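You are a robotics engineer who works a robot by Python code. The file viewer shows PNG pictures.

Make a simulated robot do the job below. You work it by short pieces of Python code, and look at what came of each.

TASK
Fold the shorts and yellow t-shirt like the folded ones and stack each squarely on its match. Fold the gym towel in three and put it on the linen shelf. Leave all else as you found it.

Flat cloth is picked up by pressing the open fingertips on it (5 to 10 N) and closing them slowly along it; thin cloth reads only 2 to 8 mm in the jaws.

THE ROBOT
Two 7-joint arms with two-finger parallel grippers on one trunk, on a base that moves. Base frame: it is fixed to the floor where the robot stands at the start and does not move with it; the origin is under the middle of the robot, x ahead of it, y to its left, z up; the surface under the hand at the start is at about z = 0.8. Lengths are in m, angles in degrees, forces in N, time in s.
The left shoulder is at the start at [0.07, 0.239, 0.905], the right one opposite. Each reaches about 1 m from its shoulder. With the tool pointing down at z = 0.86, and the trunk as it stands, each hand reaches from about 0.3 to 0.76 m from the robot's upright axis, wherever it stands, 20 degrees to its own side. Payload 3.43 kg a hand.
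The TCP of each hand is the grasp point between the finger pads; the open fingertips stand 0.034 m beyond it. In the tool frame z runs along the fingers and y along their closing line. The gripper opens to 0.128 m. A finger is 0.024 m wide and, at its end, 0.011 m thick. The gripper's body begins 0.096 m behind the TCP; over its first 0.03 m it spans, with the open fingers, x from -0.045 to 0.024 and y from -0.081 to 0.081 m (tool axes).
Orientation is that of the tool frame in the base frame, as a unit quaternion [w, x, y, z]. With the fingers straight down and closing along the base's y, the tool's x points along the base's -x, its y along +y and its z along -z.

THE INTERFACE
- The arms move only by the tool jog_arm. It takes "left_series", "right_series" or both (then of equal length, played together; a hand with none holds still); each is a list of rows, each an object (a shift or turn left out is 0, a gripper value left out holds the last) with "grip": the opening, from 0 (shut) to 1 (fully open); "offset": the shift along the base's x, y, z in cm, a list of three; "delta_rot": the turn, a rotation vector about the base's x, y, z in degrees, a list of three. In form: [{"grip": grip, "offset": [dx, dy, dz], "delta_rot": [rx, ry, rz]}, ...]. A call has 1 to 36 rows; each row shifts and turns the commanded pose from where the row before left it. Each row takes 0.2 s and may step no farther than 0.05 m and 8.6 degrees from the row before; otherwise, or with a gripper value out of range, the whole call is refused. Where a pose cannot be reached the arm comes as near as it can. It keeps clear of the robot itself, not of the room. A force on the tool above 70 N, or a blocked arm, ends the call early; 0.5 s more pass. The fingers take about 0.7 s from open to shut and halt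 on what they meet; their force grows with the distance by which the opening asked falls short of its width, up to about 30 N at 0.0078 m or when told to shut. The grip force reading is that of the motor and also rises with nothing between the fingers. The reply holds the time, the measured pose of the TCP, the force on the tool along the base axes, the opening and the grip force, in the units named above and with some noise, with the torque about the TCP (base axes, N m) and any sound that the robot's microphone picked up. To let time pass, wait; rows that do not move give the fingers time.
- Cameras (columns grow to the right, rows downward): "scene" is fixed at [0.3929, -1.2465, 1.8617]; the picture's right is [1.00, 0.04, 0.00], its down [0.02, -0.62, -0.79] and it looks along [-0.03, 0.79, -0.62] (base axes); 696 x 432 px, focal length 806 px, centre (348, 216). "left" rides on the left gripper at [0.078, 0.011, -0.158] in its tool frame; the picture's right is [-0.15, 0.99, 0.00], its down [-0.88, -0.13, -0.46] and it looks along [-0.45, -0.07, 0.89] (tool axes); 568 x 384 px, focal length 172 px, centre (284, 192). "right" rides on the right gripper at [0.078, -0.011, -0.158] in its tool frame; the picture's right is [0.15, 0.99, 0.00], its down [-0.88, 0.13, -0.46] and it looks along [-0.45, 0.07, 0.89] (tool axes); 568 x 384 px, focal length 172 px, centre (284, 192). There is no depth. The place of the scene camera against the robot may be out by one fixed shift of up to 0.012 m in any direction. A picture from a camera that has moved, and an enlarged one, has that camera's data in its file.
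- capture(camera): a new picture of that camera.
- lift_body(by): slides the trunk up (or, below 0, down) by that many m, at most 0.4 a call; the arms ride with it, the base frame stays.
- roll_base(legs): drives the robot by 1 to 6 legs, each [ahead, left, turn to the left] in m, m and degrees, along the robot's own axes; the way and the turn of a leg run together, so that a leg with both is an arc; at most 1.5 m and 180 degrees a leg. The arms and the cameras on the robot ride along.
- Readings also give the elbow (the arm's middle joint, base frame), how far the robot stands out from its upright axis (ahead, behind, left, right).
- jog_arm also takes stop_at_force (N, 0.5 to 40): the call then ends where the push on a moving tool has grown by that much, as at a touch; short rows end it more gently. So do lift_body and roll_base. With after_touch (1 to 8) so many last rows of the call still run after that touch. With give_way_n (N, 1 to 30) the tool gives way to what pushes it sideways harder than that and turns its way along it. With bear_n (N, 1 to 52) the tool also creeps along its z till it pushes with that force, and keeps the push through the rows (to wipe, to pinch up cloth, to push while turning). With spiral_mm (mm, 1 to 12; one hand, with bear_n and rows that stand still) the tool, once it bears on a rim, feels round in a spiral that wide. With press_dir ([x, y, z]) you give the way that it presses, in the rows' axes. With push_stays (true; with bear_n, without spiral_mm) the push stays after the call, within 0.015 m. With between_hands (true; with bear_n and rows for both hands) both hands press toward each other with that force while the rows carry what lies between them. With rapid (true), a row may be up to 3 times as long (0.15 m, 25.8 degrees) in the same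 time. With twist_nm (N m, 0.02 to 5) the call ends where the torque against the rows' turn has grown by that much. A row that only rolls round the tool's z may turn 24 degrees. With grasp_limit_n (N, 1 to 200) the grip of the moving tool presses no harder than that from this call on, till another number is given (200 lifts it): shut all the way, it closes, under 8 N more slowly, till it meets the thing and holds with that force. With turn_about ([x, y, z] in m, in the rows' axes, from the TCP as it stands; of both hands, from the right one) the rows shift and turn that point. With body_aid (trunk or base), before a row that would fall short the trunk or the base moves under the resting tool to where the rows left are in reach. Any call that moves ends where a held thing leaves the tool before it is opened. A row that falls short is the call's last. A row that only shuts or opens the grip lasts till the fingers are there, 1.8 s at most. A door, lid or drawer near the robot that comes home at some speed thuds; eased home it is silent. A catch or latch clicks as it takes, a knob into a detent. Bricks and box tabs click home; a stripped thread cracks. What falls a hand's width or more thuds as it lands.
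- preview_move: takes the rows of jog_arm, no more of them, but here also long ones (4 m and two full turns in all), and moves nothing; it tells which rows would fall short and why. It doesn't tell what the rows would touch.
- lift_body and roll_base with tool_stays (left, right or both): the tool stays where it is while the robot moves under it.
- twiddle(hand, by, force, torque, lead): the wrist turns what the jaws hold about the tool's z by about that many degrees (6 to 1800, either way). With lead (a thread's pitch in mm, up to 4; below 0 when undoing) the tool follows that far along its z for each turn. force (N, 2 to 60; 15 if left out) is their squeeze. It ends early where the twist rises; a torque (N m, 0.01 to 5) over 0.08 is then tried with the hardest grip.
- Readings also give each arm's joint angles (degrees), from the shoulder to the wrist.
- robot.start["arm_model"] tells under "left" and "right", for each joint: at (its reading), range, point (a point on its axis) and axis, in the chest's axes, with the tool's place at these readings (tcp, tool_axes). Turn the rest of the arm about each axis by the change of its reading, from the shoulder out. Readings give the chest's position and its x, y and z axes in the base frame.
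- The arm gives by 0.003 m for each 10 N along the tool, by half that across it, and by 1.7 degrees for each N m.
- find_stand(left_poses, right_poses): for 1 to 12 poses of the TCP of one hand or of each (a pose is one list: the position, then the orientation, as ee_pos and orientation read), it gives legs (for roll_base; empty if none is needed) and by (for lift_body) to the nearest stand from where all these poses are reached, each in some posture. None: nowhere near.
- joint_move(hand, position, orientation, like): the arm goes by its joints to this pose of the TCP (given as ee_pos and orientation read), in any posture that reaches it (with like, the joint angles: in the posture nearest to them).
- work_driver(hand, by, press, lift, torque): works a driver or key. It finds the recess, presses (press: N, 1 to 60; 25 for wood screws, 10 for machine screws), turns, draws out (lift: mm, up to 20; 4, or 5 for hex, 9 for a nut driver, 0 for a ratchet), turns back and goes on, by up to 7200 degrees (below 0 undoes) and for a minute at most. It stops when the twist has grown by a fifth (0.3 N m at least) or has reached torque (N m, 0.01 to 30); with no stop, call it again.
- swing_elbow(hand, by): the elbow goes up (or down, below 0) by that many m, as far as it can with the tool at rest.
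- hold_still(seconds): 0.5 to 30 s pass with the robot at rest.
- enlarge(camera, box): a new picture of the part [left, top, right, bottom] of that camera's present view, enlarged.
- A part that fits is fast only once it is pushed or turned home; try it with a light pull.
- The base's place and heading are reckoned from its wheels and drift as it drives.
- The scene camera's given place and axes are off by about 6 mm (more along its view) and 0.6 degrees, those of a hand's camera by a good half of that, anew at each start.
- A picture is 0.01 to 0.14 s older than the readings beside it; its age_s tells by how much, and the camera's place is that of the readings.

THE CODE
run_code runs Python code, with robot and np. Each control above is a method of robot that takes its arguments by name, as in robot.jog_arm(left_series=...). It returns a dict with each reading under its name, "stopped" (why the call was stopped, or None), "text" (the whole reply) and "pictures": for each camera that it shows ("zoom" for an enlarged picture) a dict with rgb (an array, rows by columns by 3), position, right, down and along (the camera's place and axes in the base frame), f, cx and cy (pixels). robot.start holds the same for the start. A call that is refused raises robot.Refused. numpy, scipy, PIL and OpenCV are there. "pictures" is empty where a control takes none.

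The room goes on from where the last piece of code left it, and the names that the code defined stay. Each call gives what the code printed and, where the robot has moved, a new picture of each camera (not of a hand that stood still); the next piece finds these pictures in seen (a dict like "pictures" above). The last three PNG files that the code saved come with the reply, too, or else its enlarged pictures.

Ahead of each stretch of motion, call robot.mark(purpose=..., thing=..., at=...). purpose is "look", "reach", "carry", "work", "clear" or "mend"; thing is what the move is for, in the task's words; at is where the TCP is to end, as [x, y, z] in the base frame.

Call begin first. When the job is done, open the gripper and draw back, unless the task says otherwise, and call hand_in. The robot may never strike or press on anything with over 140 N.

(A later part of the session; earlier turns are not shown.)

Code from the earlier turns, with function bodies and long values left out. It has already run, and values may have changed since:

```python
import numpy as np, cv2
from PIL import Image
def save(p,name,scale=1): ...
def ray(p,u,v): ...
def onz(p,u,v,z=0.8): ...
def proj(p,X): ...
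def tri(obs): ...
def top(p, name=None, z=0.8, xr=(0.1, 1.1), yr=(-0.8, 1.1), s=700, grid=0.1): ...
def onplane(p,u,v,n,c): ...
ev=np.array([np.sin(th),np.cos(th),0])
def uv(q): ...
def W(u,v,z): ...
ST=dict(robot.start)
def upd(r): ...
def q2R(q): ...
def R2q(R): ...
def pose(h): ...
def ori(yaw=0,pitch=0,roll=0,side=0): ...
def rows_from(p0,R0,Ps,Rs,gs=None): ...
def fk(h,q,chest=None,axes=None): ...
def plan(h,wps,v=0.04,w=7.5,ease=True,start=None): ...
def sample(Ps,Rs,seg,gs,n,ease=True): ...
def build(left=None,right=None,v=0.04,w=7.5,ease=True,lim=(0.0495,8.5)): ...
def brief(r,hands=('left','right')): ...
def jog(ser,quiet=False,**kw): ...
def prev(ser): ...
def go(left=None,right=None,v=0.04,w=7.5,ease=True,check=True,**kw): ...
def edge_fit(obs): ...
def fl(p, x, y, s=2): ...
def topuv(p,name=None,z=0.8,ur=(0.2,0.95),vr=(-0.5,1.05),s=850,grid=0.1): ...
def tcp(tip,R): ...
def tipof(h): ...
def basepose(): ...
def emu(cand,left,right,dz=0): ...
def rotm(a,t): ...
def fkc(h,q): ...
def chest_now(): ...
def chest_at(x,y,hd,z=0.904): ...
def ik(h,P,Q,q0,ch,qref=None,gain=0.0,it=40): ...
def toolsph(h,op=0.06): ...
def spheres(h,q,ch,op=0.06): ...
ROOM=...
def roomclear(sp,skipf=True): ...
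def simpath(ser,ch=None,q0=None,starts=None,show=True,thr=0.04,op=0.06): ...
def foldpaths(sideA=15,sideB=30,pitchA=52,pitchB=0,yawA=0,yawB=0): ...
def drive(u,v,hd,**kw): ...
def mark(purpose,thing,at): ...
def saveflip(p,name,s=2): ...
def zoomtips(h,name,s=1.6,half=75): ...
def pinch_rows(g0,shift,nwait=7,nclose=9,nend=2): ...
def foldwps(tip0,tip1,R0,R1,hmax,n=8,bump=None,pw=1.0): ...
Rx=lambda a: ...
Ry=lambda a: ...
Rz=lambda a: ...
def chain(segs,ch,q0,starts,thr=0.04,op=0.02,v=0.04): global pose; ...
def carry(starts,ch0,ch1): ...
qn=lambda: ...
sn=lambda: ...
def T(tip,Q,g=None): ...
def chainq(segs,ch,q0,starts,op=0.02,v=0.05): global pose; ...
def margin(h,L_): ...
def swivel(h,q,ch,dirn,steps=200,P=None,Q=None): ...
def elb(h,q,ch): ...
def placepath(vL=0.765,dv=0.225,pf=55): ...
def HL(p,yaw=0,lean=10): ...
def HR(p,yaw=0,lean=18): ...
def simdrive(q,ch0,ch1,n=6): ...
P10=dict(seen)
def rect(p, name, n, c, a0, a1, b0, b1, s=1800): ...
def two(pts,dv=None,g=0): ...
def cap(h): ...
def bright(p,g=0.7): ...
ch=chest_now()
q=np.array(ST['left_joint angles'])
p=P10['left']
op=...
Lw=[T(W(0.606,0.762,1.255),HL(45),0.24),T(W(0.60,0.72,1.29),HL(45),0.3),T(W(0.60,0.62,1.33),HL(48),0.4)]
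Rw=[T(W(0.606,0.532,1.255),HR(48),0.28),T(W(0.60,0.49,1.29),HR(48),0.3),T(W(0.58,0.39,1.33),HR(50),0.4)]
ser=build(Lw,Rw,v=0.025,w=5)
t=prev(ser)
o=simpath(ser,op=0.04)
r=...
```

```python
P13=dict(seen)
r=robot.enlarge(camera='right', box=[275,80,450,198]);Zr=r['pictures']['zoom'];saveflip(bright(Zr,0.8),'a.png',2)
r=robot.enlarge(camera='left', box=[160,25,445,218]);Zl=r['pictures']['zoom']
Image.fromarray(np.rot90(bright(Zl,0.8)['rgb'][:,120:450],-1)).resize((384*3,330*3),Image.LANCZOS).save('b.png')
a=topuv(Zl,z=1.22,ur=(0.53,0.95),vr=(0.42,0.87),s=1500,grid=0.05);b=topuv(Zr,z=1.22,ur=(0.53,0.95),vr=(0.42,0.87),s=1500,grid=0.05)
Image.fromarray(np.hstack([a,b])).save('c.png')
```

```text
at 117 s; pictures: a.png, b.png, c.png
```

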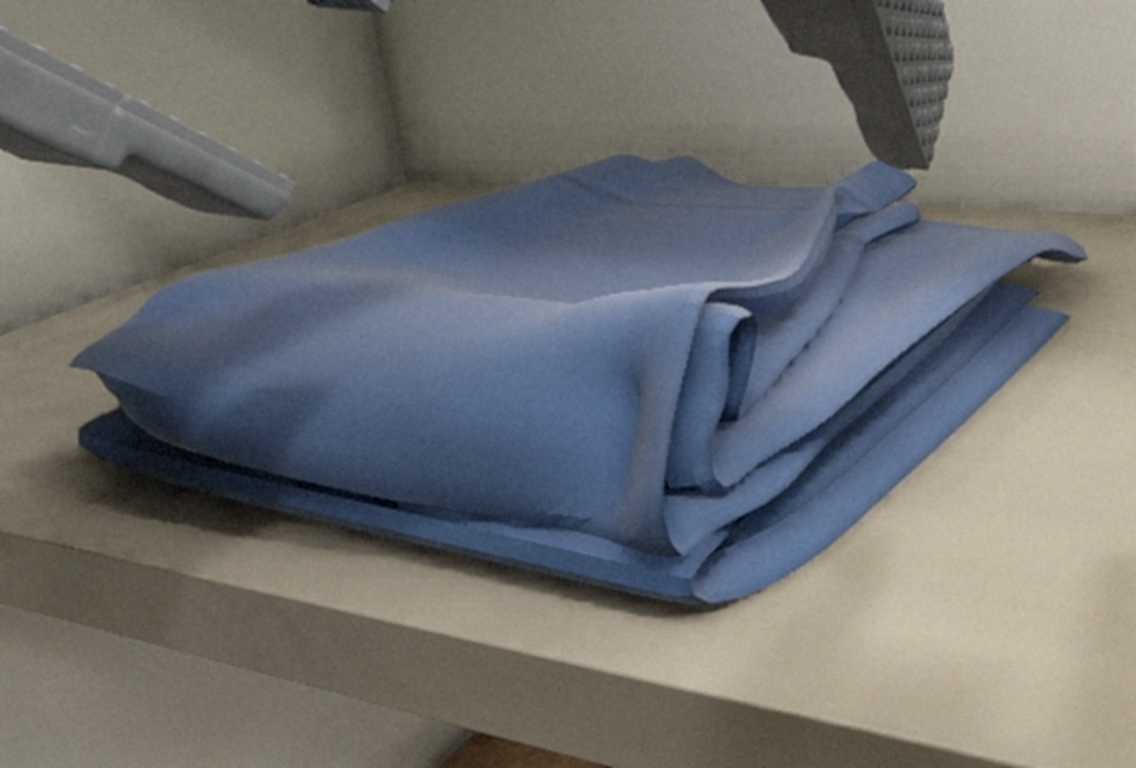

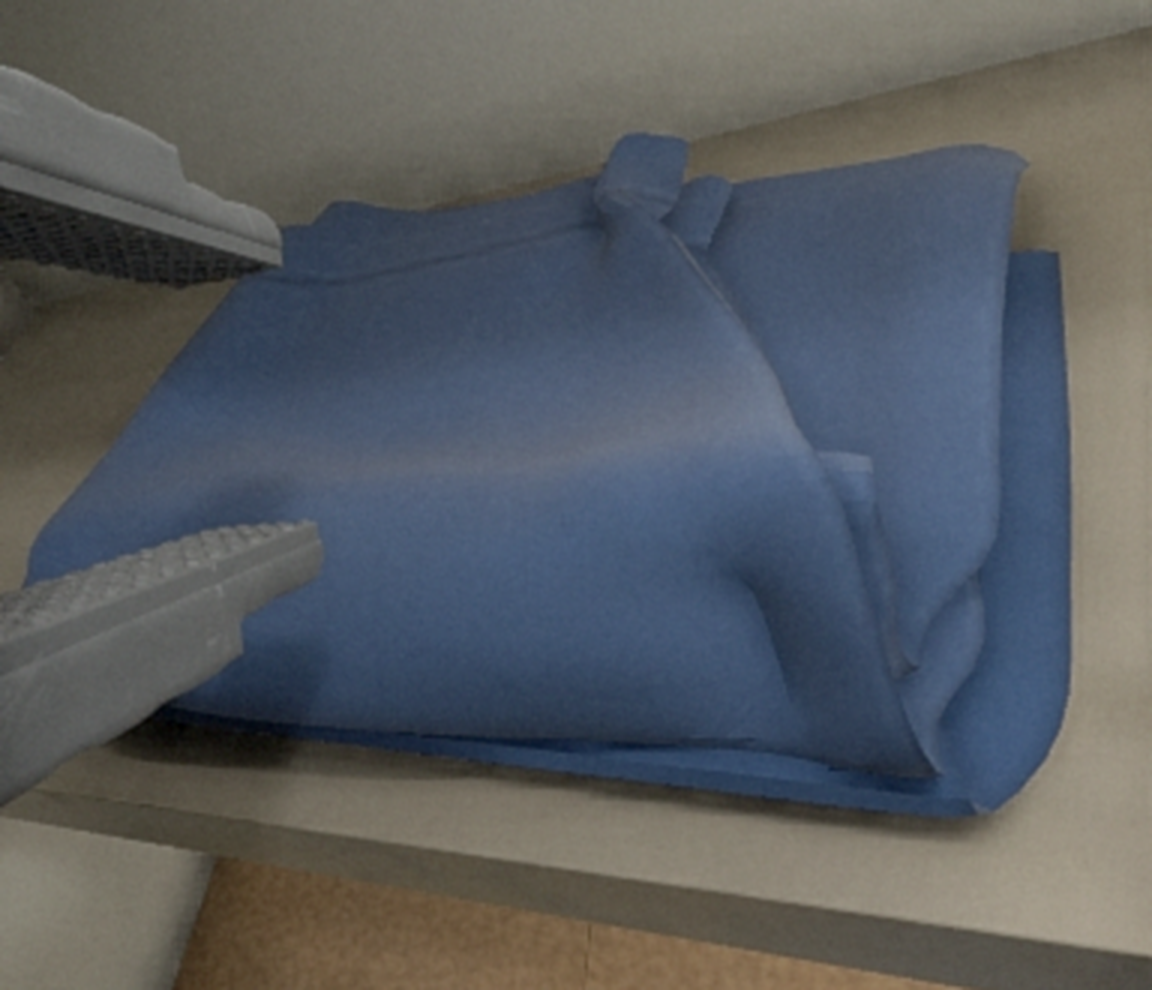

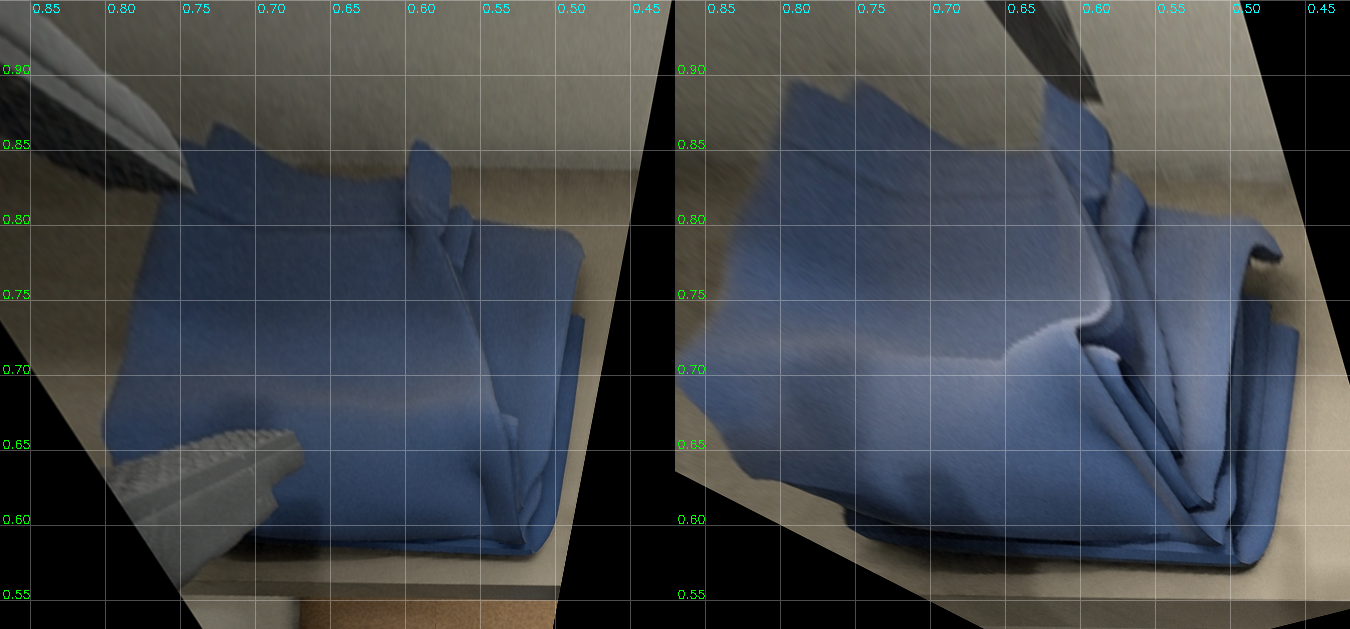

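```python
def unrot(x,y): # coordinates in b.png -> Zl pixel
    return 120+y/3, 384-x/3
for nm,a,b in [('FR loop top',(712,289),(812,458)),('inner loop',(748,315),(870,458)),('FR bottom',(682,553),(938,776)),('hem corner',(1086,257),(1030,165)),('match leg',(1068,316),(1058,253)),('waist knob',(915,181),(688,143)),('match FR',(700,603),(985,815)),('waist L',(622,155),(285,228))]:
    X,res=tri([(Zr,*fl(Zr,*a)),(Zl,*unrot(*b))]);print(nm,uv(X),np.round(res,4))
print('FL point',uv(onplane(Zr,*fl(Zr,72,365),ev,0.785)),'match FL',uv(onplane(Zr,*fl(Zr,80,435),ev,0.785)),'top L',uv(onplane(Zr,*fl(Zr,170,288),ev,0.785)))
```

```text
FR loop top [0.637 0.53  1.263] [0.004 0.004]
inner loop [0.642 0.521 1.254] [0.003 0.003]
FR bottom [0.598 0.519 1.208] [0.003 0.003]
hem corner [0.803 0.476 1.207] [0.004 0.004]
match leg [0.774 0.475 1.195] [0.004 0.004]
waist knob [0.828 0.566 1.23 ] [0.004 0.004]
match FR [0.596 0.513 1.196] [0.002 0.002]
waist L [0.822 0.726 1.242] [0.003 0.003]
FL point [0.616 0.785 1.231] match FL [0.613 0.785 1.206] top L [0.651 0.785 1.245]
at 117 s; pictures: none, as the robot has not moved
```

```python
QR=Rz(-10.3+12)*Ry(-72)*ori(0)
Lw=[T(W(0.62,0.72,1.295),HL(52,4),0.05),T(W(0.635,0.735,1.265),HL(54,4),0.0),T(W(0.655,0.735,1.24),HL(54,4),0.0)]
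Rw=[T(W(0.61,0.56,1.305),QR,0.6),T(W(0.63,0.585,1.275),QR,0.62),T(W(0.655,0.585,1.243),QR,0.62)]
ser=build(Lw,Rw,v=0.02,w=5);t=prev(ser);print(t);o=simpath(ser,op=0.05)
print([elb('left',a[0],chest_now()) for a in o[0]['left']][::3])
```

```text
every row is in reach
clear: {('left', 'shelf'): (0.019, 'row', 14, 'sph', 5), ('left', 'tv'): (0.019, 'row', 13, 'sph', 35)} arms -0.03 11 ikerr {'left': np.float64(0.0), 'right': np.float64(0.0)}
  end q left [ 144.   39. -121.   87.  -85.   56.  -55.]
  end q right [ 131.   -8.  -98.   77. -119.   90.  -87.]
[array([0.113, 0.694, 1.374]), array([0.107, 0.71 , 1.363]), array([0.105, 0.724, 1.351]), array([0.107, 0.735, 1.339]), array([0.113, 0.75 , 1.322])]
at 117 s; pictures: scene
```

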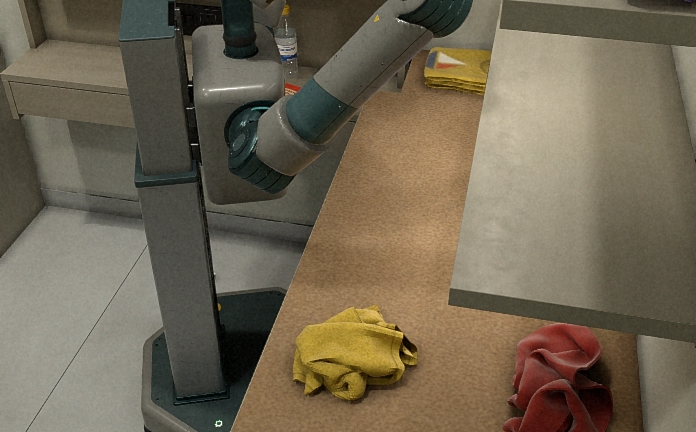

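```python
QR=Rz(-10.3+20)*Ry(-72)*ori(0)
Lw=[T(W(0.625,0.71,1.29),HL(44,4),0.05),T(W(0.635,0.725,1.265),HL(44,4),0.0),T(W(0.65,0.725,1.24),HL(44,4),0.0)]
Rw=[T(W(0.61,0.545,1.30),QR,0.42),T(W(0.63,0.568,1.275),QR,0.42),T(W(0.655,0.568,1.245),QR,0.42)]
ser=build(Lw,Rw,v=0.02,w=5);t=prev(ser);print(t);o=simpath(ser,op=0.05)
print([elb('left',a[0],chest_now()) for a in o[0]['left']][::3])
if 'every row' in t and o[2]>0.003 and min(v[0] for v in o[1].values())>0.012:
    mark('work','the shorts',Rw[-1][0]-[0,0,0.015])
    r=jog(ser)
    rows=[{'offset':[0,0,0]}]*9
    r=jog({'left_series':rows,'right_series':rows},bear_n=8,press_dir=[0,0,-1])
    print(uv(tipof('left')),uv(tipof('right')))
```

```text
every row is in reach
clear: {('left', 'shelf'): (0.024, 'row', 12, 'sph', 5), ('left', 'upper'): (0.037, 'row', 2, 'sph', 10)} arms 0.004 11 ikerr {'left': np.float64(0.0), 'right': np.float64(0.0)}
  end q left [ 143.   34. -119.   78.  -75.   66.  -64.]
  end q right [ 130.   -0.  -96.   87. -121.   86.  -89.]
[array([0.116, 0.692, 1.375]), array([0.123, 0.701, 1.366]), array([0.133, 0.709, 1.355]), array([0.141, 0.721, 1.341]), array([0.152, 0.726, 1.331])]
t 120.5 stopped: None
  left [0.7449, 0.5943, 1.2638] uv [0.627 0.718 1.264] F [-0.2, 1.1, 1.0] open 0.0 gf 23.6 elb [0.276, 0.6881, 1.332] q [143.4, 34.5, -118.6, 78.6, -75.6, 66.7, -64.0]
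  right [0.7131, 0.4369, 1.2555] uv [0.623 0.557 1.256] F [2.5, -1.0, -1.4] open 0.0525 gf 0.0 elb [0.501, 0.057, 1.324] q [131.0, -0.3, -95.3, 87.3, -121.0, 85.9, -88.8]
   left joints allow a turn about the tool's z of [110.0, -240.0];   right joints allow a turn about the tool's z of [290.0, -90.0];   trunk travel left (down, up) [-0.525, 0.415];   robot x, y, heading [0.0747, 0.1778, 11.7];   chest position [0.076, 0.1795, 1.0447];
t 122.8 stopped: None
  left [0.7445, 0.5944, 1.2505] uv [0.626 0.718 1.25 ] F [-0.1, 0.1, 2.3] open 0.0 gf 23.7 elb [0.275, 0.693, 1.327] q [142.9, 35.4, -118.9, 80.7, -76.8, 65.5, -62.6]
  right [0.7132, 0.4354, 1.2396] uv [0.624 0.556 1.24 ] F [4.7, -1.2, 6.8] open 0.0525 gf 0.2 elb [0.506, 0.057, 1.318] q [130.1, -0.2, -96.4, 89.4, -122.7, 86.2, -86.5]
   left joints allow a turn about the tool's z of [110.0, -240.0];   right joints allow a turn about the tool's z of [290.0, -90.0];   trunk travel left (down, up) [-0.525, 0.415];   robot x, y, heading [0.0748, 0.1778, 11.7];   chest position [0.0753, 0.179, 1.0447];
[0.649 0.725 1.226] [0.654 0.567 1.229]
at 123 s; pictures: scene, right, left
```

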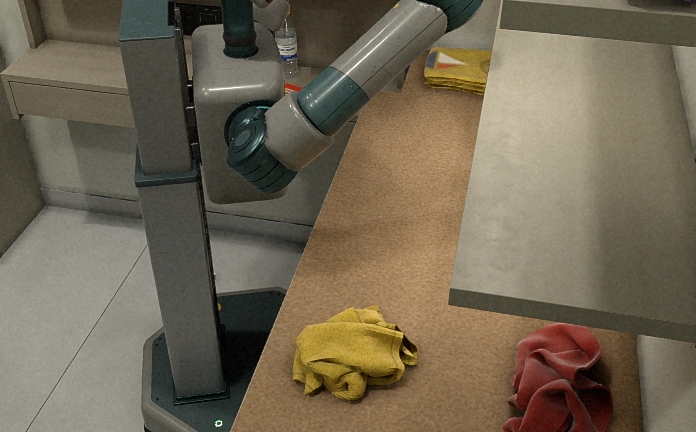

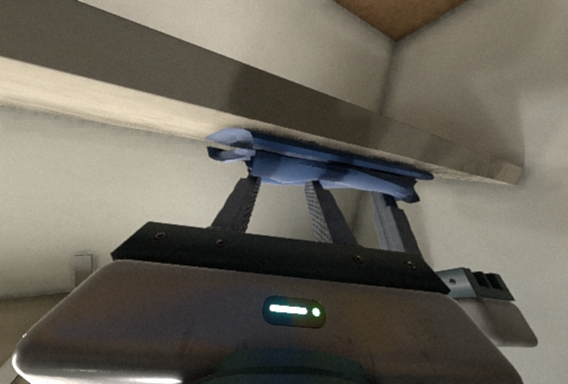

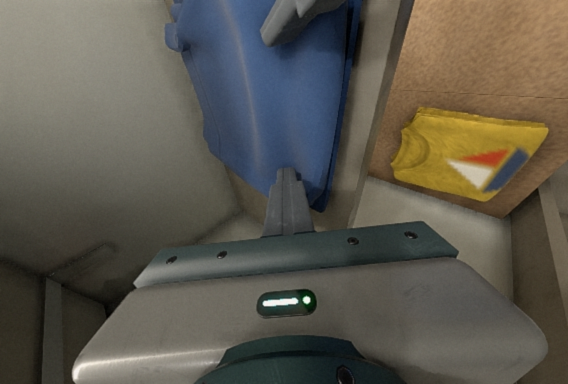

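```python
Lw=[T(W(0.64,0.72,1.27),HL(44,4),0.0),T(W(0.60,0.62,1.32),HL(47),0.3)]
Rw=[T(W(0.64,0.56,1.275),QR,0.42),T(W(0.585,0.42,1.30),HR(55),0.42)]
mark('clear','the shorts',Rw[-1][0])
r=go(Lw,Rw,v=0.03,w=6)
P14={'left':cap('left'),'right':cap('right')}
r=robot.enlarge(camera='right', box=[260,70,460,205]);Zr=r['pictures']['zoom'];saveflip(bright(Zr,0.8),'a.png',2)
r=robot.enlarge(camera='left', box=[160,25,445,218]);Zl=r['pictures']['zoom']
Image.fromarray(np.rot90(bright(Zl,0.8)['rgb'][:,120:450],-1)).resize((384*3,330*3),Image.LANCZOS).save('b.png')
```

```text
t 125.0 stopped: None
  left [0.6766, 0.5013, 1.3424] uv [0.576 0.614 1.342] F [0.5, 0.8, 0.7] open 0.0381 gf 0.1 elb [0.237, 0.662, 1.374] q [152.0, 32.0, -113.6, 84.1, -71.6, 71.2, -58.4]
  right [0.6235, 0.304, 1.3146] uv [0.559 0.411 1.315] F [2.5, -0.1, -2.1] open 0.0525 gf 0.0 elb [0.481, -0.061, 1.36] q [137.6, 14.6, -81.6, 97.6, -97.8, 97.1, -85.3]
   left joints allow a turn about the tool's z of [110.0, -240.0];   right joints allow a turn about the tool's z of [260.0, -80.0];   trunk travel left (down, up) [-0.525, 0.415];   robot x, y, heading [0.0747, 0.1778, 11.7];   chest position [0.0757, 0.1788, 1.0447];
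at 125 s; pictures: scene, right, left, a.png, b.png
```

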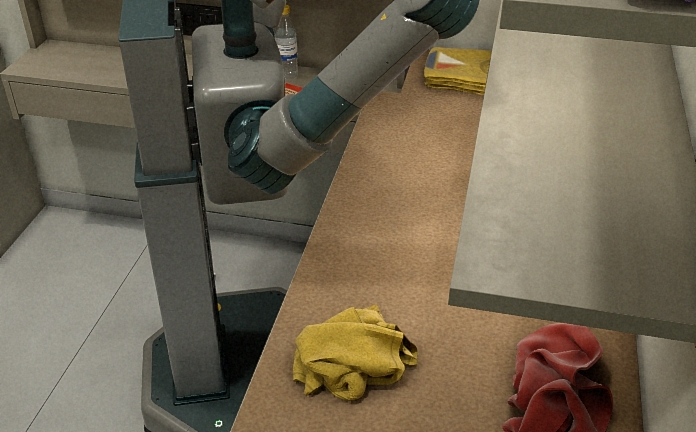

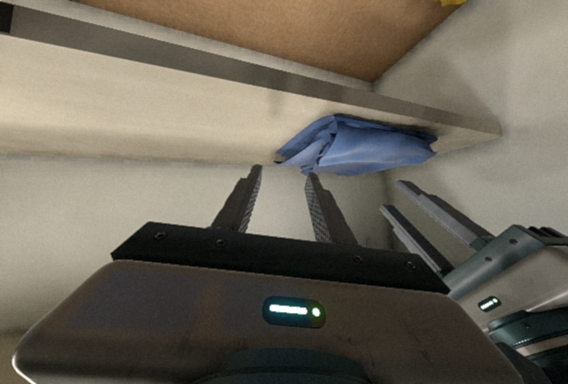

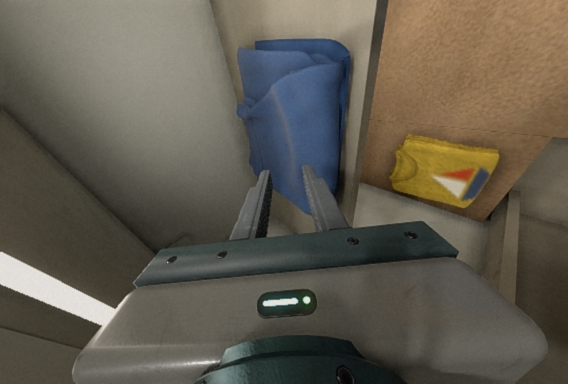

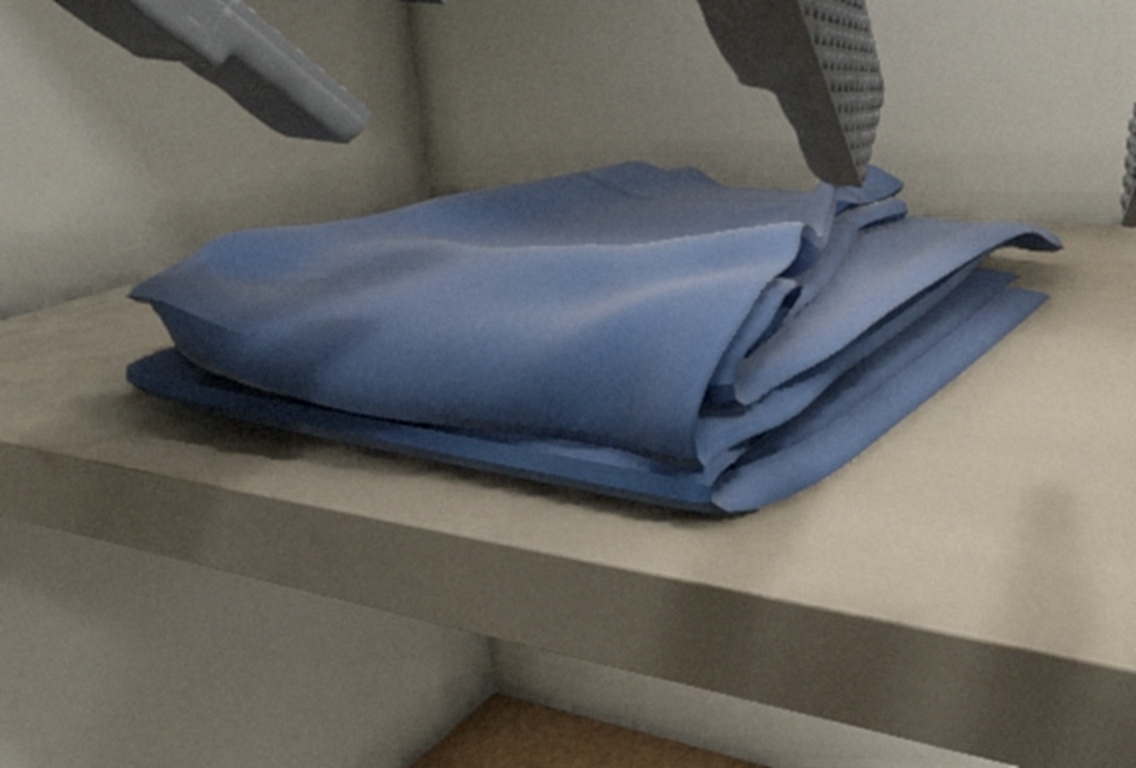

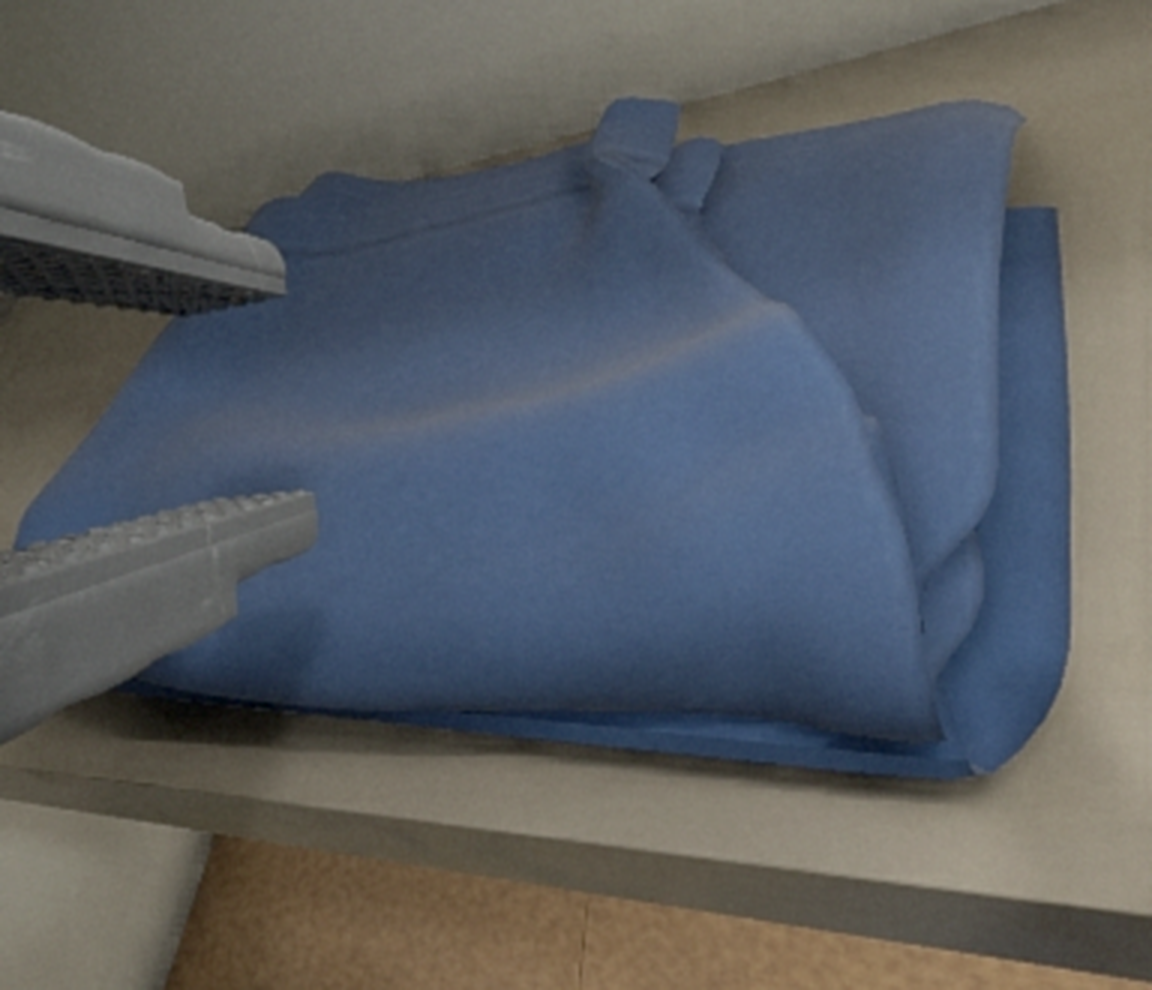

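```python
for nm,a,b in [('ridge end',(803,224),(785,303)),('inner loop',(797,283),(876,422)),('FR bottom',(702,472),(943,740)),('waist knob',(903,182),(679,103)),('knob2',(907,208),(720,147)),('waist L',(632,162),(275,200)),('waist L2',(695,168),(328,173)),('match FR',(725,510),(975,775))]:
    X,res=tri([(Zr,*fl(Zr,*a)),(Zl,*unrot(*b))]);print(nm,uv(X),np.round(res,4))
print('top L',uv(onplane(Zr,*fl(Zr,232,233),ev,0.785)),'mid',uv(onplane(Zr,*fl(Zr,520,246),ev,0.65)))
```

```text
ridge end [0.684 0.535 1.249] [0.002 0.002]
inner loop [0.654 0.52  1.238] [0.003 0.003]
FR bottom [0.598 0.518 1.205] [0.002 0.002]
waist knob [0.828 0.566 1.229] [0.003 0.003]
knob2 [0.805 0.554 1.222] [0.003 0.003]
waist L [0.82  0.724 1.241] [0.002 0.002]
waist L2 [0.856 0.713 1.228] [0.003 0.003]
match FR [0.598 0.514 1.194] [0.003 0.003]
top L [0.655 0.785 1.247] mid [0.672 0.65  1.242]
at 125 s; pictures: none, as the robot has not moved
```

```python
QL=Rz(-10.3+6)*Ry(-50)*ori(0)
Lw=[T(W(0.61,0.62,1.30),Rz(-10.3+8)*Ry(-50)*ori(25),0.65),T(W(0.645,0.622,1.243),QL,0.75),T(W(0.70,0.626,1.235),QL,0.75),T(W(0.785,0.634,1.233),QL,0.75),T(W(0.785,0.634,1.28),QL,0.75),T(W(0.66,0.60,1.32),QL,0.75)]
Rw=[T(W(0.56,0.22,1.30),HR(55),0.5)]+[T(W(0.55-0.005*i,0.2-0.005*i,1.30),HR(55),0.5) for i in range(5)]
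ser=build(Lw,Rw,v=0.022,w=8);t=prev(ser);print(len(ser['left_series']),t);o=simpath(ser,op=0.1)
print([elb('left',a[0],chest_now()) for a in o[0]['left']][::4])
```

```text
29 every row is in reach
clear: {('left', 'shelf'): (0.039, 'row', 17, 'sph', 0), ('left', 'upper'): (-0.017, 'row', 23, 'sph', 27), ('left', 'tv'): (0.028, 'row', 12, 'sph', 35)} arms 0.042 0 ikerr {'left': np.float64(0.0), 'right': np.float64(0.0)}
  end q left [ 142.   29. -104.   76.  -75.   70. -147.]
  end q right [147.  43. -75. 122. -82. 103. -87.]
[array([0.118, 0.697, 1.371]), array([0.119, 0.71 , 1.36 ]), array([0.123, 0.723, 1.347]), array([0.145, 0.742, 1.319]), array([0.215, 0.712, 1.308]), array([0.271, 0.67 , 1.3  ]), array([0.256, 0.659, 1.324]), array([0.174, 0.698, 1.347])]
at 125 s; pictures: scene
```

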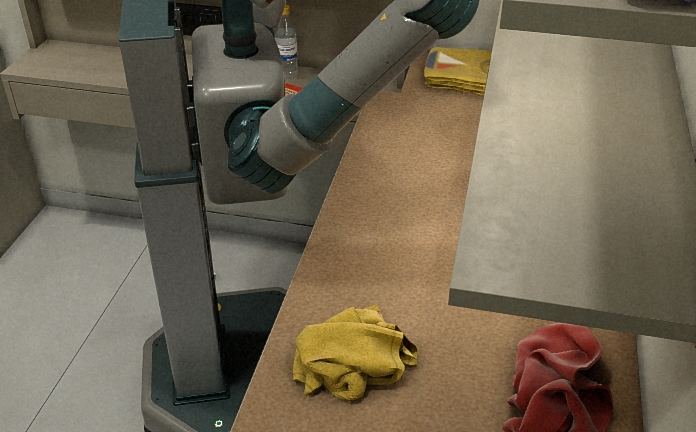

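```python
QL=Rz(-10.3+6)*Ry(-53)*ori(0)
Lw=[T(W(0.61,0.61,1.30),Rz(-10.3+8)*Ry(-50)*ori(25),0.65),T(W(0.648,0.618,1.243),QL,0.75),T(W(0.70,0.622,1.234),QL,0.75),T(W(0.768,0.628,1.232),QL,0.75),T(W(0.762,0.628,1.268),QL,0.75),T(W(0.62,0.57,1.32),QL,0.75)]
ser=build(Lw,Rw,v=0.022,w=8);t=prev(ser);print(len(ser['left_series']),t);o=simpath(ser,op=0.1)
if 'every row' in t and o[2]>0.01 and min(v[0] for v in o[1].values())>0.008:
    mark('work','the shorts',Lw[3][0])
    r=jog(ser)
    P15={'left':cap('left'),'right':cap('right')}
    r=robot.enlarge(camera='left', box=[200,50,440,212]);Zl=r['pictures']['zoom'];saveflip(bright(Zl,0.8),'a.png',2)
    r=robot.enlarge(camera='right', box=[330,90,470,185]);Zr=r['pictures']['zoom'];saveflip(bright(Zr,0.8),'b.png',2)
```

```text
29 every row is in reach
clear: {('left', 'shelf'): (0.037, 'row', 18, 'sph', 0), ('left', 'upper'): (0.019, 'row', 22, 'sph', 27), ('left', 'tv'): (0.026, 'row', 12, 'sph', 35)} arms 0.041 0 ikerr {'left': np.float64(0.0), 'right': np.float64(0.0)}
  end q left [ 146.   33. -105.   89.  -78.   67. -137.]
  end q right [147.  43. -75. 122. -82. 103. -87.]
t 132.1 stopped: None
  left [0.6853, 0.4513, 1.3405] uv [0.594 0.567 1.341] F [1.3, 0.8, 0.5] open 0.097 gf 0.1 elb [0.261, 0.674, 1.353] q [146.3, 33.2, -104.1, 88.8, -78.1, 67.9, -137.2]
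  right [0.5255, 0.0761, 1.3189] uv [0.503 0.169 1.319] F [2.8, -0.7, -1.9] open 0.0646 gf 0.0 elb [0.41, -0.27, 1.336] q [148.3, 42.7, -75.6, 122.5, -81.3, 102.8, -86.3]
   left joints allow a turn about the tool's z of [30.0, -330.0];   right joints allow a turn about the tool's z of [260.0, -80.0];   trunk travel left (down, up) [-0.525, 0.415];   robot x, y, heading [0.0747, 0.1778, 11.7];   chest position [0.0753, 0.1776, 1.045];
at 132 s; pictures: scene, right, left, a.png, b.png
```

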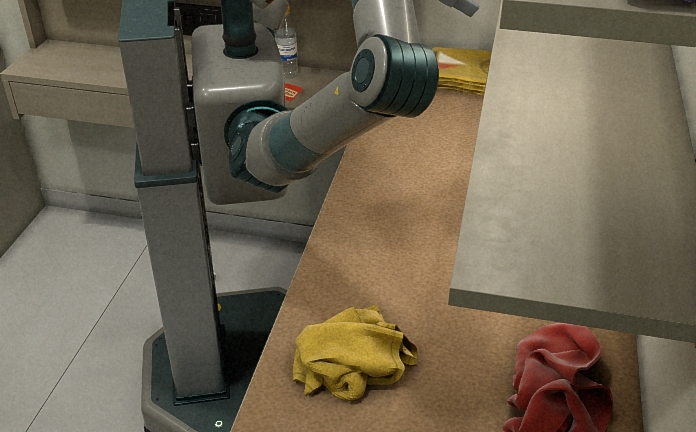

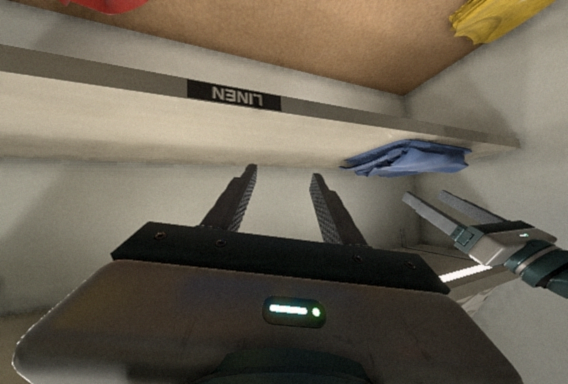

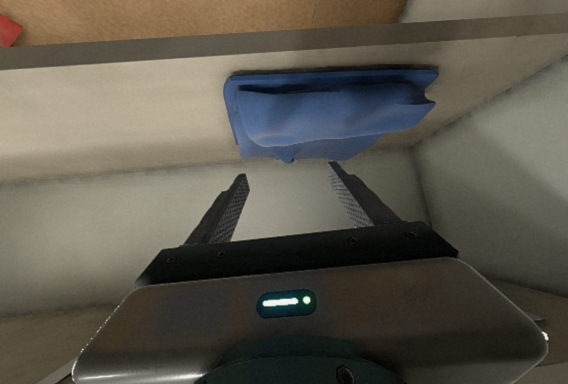

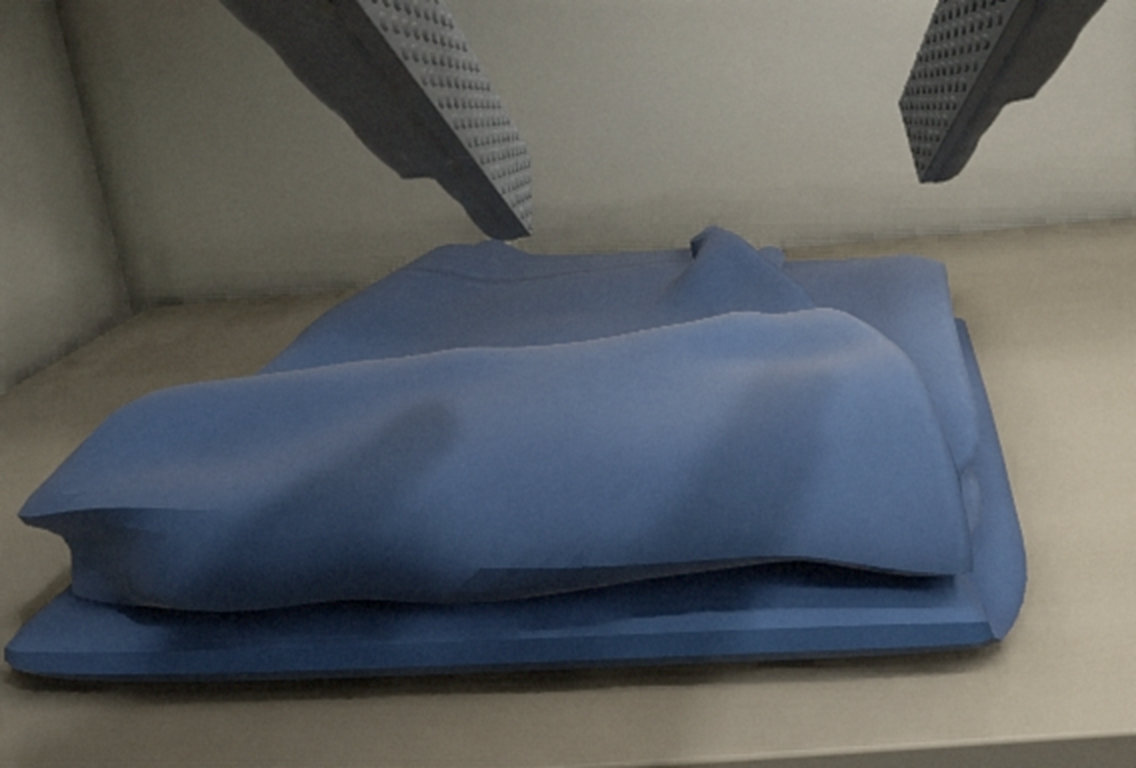

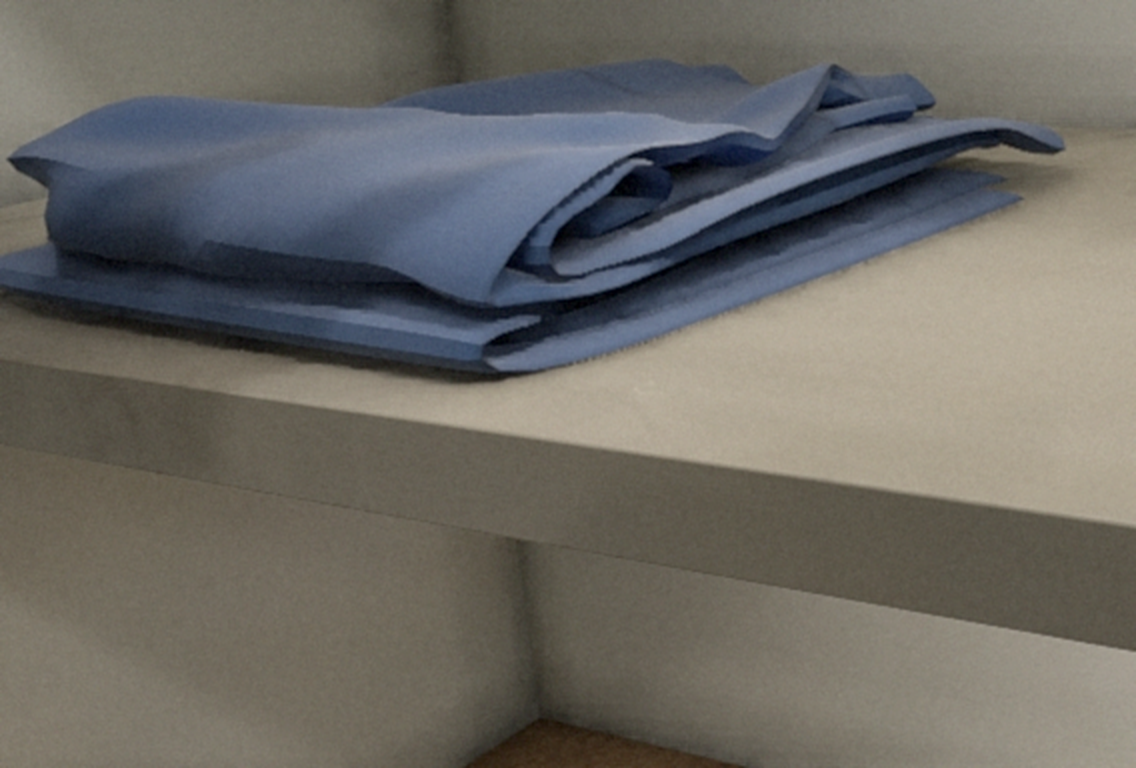

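```python
for nm,a,b in [('FL point',(8,160),(18,515)),('FR bottom',(495,305),(957,574)),('match FR',(490,372),(998,640)),('top L',(135,97),(150,395)),('ruck',(833,65),(712,227)),('hump R',(660,125),(860,320)),('waist L',(660,60),(445,245)),('hem',(1062,148),(947,265))]:
    X,res=tri([(Zr,*fl(Zr,*a)),(Zl,*fl(Zl,*b))]);print(nm,uv(X),np.round(res,4))
topuv(Zl,'a.png',z=1.225,ur=(0.53,0.95),vr=(0.42,0.87),s=1800,grid=0.05);
```

```text
FL point [0.617 0.776 1.245] [0.001 0.001]
FR bottom [0.608 0.524 1.211] [0.002 0.002]
match FR [0.6   0.517 1.196] [0.001 0.001]
top L [0.646 0.756 1.262] [0.001 0.001]
ruck [0.809 0.594 1.242] [0.002 0.002]
hump R [0.678 0.537 1.248] [0.001 0.001]
waist L [0.848 0.746 1.235] [0.003 0.003]
hem [0.812 0.479 1.207] [0.001 0.001]
at 132 s; pictures: a.png
```

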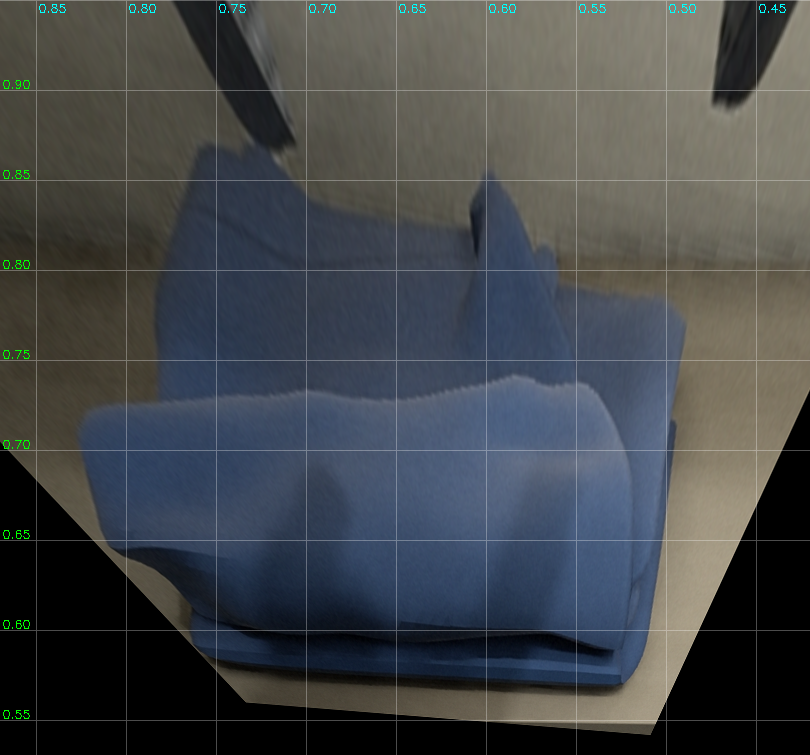

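```python
QL=Rz(-10.3)*Ry(-38)*ori(0);QR=Rz(-10.3)*Ry(-63)*ori(0)
Lw=[T(W(0.66,0.69,1.30),Rz(-10.3)*Ry(-48)*ori(0),0.6),T(W(0.70,0.72,1.27),Rz(-10.3)*Ry(-47)*ori(0),0.58),T(W(0.69,0.72,1.236),Rz(-10.3)*Ry(-45)*ori(0),0.58),T(W(0.625,0.72,1.232),QL,0.58)]
Rw=[T(W(0.62,0.47,1.31),HR(60,0,8),0.45),T(W(0.70,0.555,1.275),QR,0.4),T(W(0.69,0.562,1.239),QR,0.4),T(W(0.617,0.562,1.235),QR,0.4)]
ser=build(Lw,Rw,v=0.025,w=7);t=prev(ser);print(len(ser['left_series']),t);o=simpath(ser,op=0.07)
print([elb('left',a[0],chest_now()) for a in o[0]['left']][::4],elb('left',o[0]['left'][-1][0],chest_now()))
```

```text
23 every row is in reach
clear: {('left', 'shelf'): (0.039, 'row', 22, 'sph', 5), ('left', 'upper'): (0.035, 'row', 16, 'sph', 27), ('left', 'tv'): (-0.005, 'row', 22, 'sph', 35), ('right', 'shelf'): (0.038, 'row', 22, 'sph', 0)} arms -0.003 19 ikerr {'left': np.float64(0.0), 'right': np.float64(0.0)}
  end q left [ 120.   39.  -75.   71.  -87.   92. -165.]
  end q right [ 134.  -14.  -97.   67. -107.  101.  -86.]
[array([0.138, 0.712, 1.351]), array([0.14 , 0.729, 1.334]), array([0.152, 0.737, 1.32 ]), array([0.178, 0.741, 1.3  ]), array([0.24 , 0.741, 1.247]), array([0.224, 0.764, 1.228])] [0.204 0.775 1.229]
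at 132 s; pictures: scene
```

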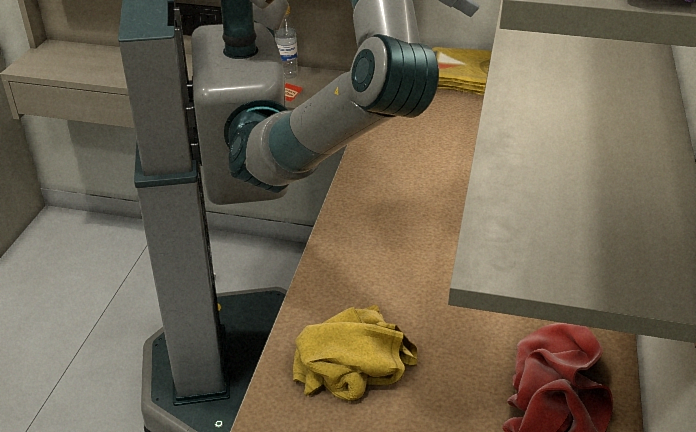

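```python
QL=Rz(-10.3+18)*Ry(-43)*ori(0)
Lw=[T(W(0.66,0.68,1.305),Rz(-10.3+12)*Ry(-48)*ori(0),0.5),T(W(0.70,0.73,1.272),Rz(-10.3+18)*Ry(-47)*ori(0),0.38),T(W(0.69,0.735,1.238),Rz(-10.3+18)*Ry(-45)*ori(0),0.38),T(W(0.632,0.735,1.231),QL,0.38)]
ser=build(Lw,None,v=0.022,w=7);t=prev(ser);print(len(ser['left_series']),t);o=simpath(ser,op=0.05)
print([elb('left',a[0],chest_now()) for a in o[0]['left']][::4],elb('left',o[0]['left'][-1][0],chest_now()))
if 'every row' in t and min(v[0] for v in o[1].values())>0.02:
    mark('work','the shorts',Lw[-1][0]-[0,0,0.008])
    r=jog(ser)
    r=jog({'left_series':[{'offset':[0,0,0]}]*8},bear_n=15,press_dir=[0,0,-1]);print(uv(tipof('left')),uv(ST['left_elbow']))
    r=robot.enlarge(camera='right', box=[330,90,470,185]);saveflip(bright(r['pictures']['zoom'],0.8),'b.png',2)
```

```text
14 every row is in reach
clear: {('left', 'shelf'): (0.038, 'row', 12, 'sph', 0), ('left', 'upper'): (0.027, 'row', 8, 'sph', 27), ('left', 'tv'): (0.021, 'row', 13, 'sph', 35)} arms 0.277 0 ikerr {'left': np.float64(0.0)}
  end q left [ 139.   38. -111.   79.  -79.   72. -144.]
[array([0.14 , 0.711, 1.351]), array([0.163, 0.716, 1.336]), array([0.206, 0.707, 1.318]), array([0.161, 0.743, 1.308])] [0.149 0.749 1.308]
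t 135.8 stopped: None
  left [0.7294, 0.6079, 1.2555] uv [0.609 0.729 1.256] F [1.0, 1.1, 1.1] open 0.0467 gf 0.4 elb [0.275, 0.71, 1.31] q [140.2, 38.2, -112.0, 79.9, -78.9, 72.0, -144.1]
   left joints allow a turn about the tool's z of [20.0, -320.0];   trunk travel left (down, up) [-0.525, 0.415];   robot x, y, heading [0.0748, 0.1778, 11.7];   chest position [0.0754, 0.1779, 1.0441];
t 137.7 stopped: None
  left [0.7283, 0.607, 1.2462] uv [0.608 0.727 1.246] F [2.4, 2.4, 14.4] open 0.047 gf 0.3 elb [0.273, 0.716, 1.305] q [139.8, 39.2, -112.1, 82.4, -80.5, 70.7, -142.4]
   left joints allow a turn about the tool's z of [30.0, -320.0];   trunk travel left (down, up) [-0.525, 0.415];   robot x, y, heading [0.0748, 0.1778, 11.7];   chest position [0.0745, 0.1775, 1.0442];
[0.63  0.735 1.222] [0.141 0.753 1.305]
at 138 s; pictures: scene, left, b.png
```

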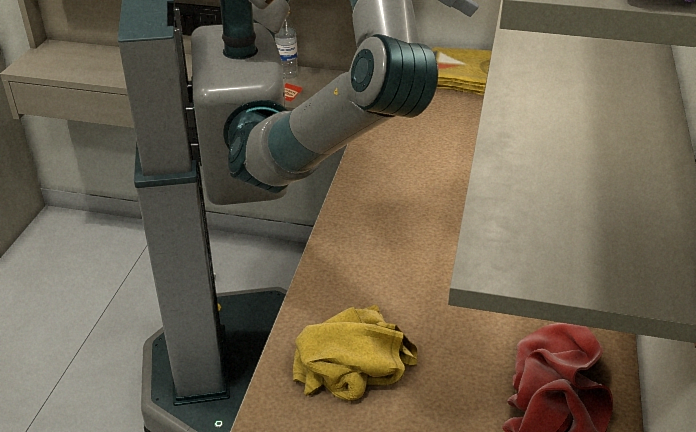

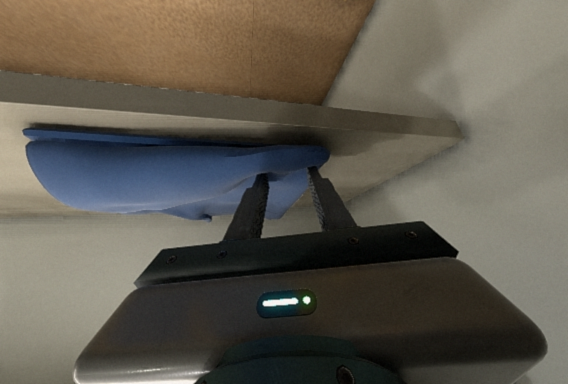

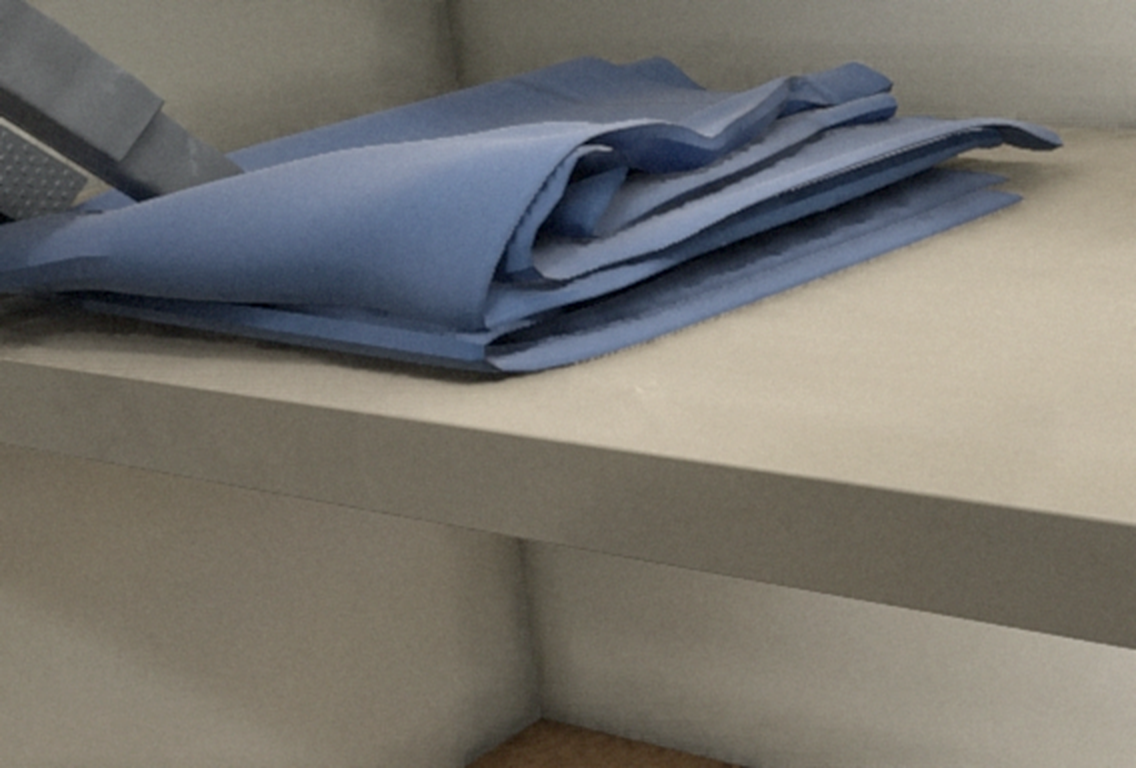

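```python
QL2=Rz(-10.3+3)*Ry(-48)*ori(0)
Lw=[T(W(0.64,0.725,1.27),QL,0.45),T(W(0.675,0.61,1.28),QL2,0.65),T(W(0.675,0.585,1.25),QL2,0.68),T(W(0.66,0.585,1.235),QL2,0.68),T(W(0.628,0.585,1.23),QL2,0.68)]
ser=build(Lw,None,v=0.022,w=7);t=prev(ser);print(len(ser['left_series']),t);o=simpath(ser,op=0.09)
if 'every row' in t and min(v[0] for v in o[1].values())>0.012:
    mark('work','the shorts',Lw[-1][0]-[0,0,0.008])
    r=jog(ser,quiet=True);print([k for k in r if 'leant' in k])
    r=jog({'left_series':[{'offset':[0,0,0]}]*8},bear_n=15,press_dir=[0,0,-1],quiet=True);print(uv(tipof('left')))
    Lw=[T(W(0.622,0.583,1.27),QL2,0.68),T(W(0.57,0.52,1.33),QL2,0.68)]
    mark('clear','the shorts',Lw[-1][0])
    r=go(Lw,None,v=0.03)
    r=robot.enlarge(camera='left', box=[220,50,460,212]);Zl=r['pictures']['zoom'];saveflip(bright(Zl,0.8),'a.png',2)
    r=robot.enlarge(camera='right', box=[330,90,480,191]);Zr=r['pictures']['zoom'];saveflip(bright(Zr,0.8),'b.png',2)
    topuv(Zl,'c.png',z=1.225,ur=(0.53,0.95),vr=(0.42,0.87),s=1800,grid=0.05);
```

```text
13 every row is in reach
clear: {('left', 'shelf'): (0.036, 'row', 12, 'sph', 0), ('left', 'tv'): (0.023, 'row', 0, 'sph', 35)} arms 0.275 12 ikerr {'left': np.float64(0.0)}
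  end q left [ 141.   37. -107.   95.  -79.   64. -139.]
[]
[0.629 0.585 1.221]
t 144.7 stopped: None
  left [0.629, 0.4136, 1.3452] uv [0.545 0.519 1.345] F [0.5, 0.9, 0.1] open 0.0867 gf 0.0 elb [0.248, 0.663, 1.368] q [149.0, 32.2, -100.4, 90.8, -71.0, 75.3, -137.2]
   left joints allow a turn about the tool's z of [30.0, -320.0];   trunk travel left (down, up) [-0.525, 0.415];   robot x, y, heading [0.0748, 0.1778, 11.7];   chest position [0.0753, 0.1776, 1.0449];
at 145 s; pictures: scene, left, a.png, b.png, c.png
```

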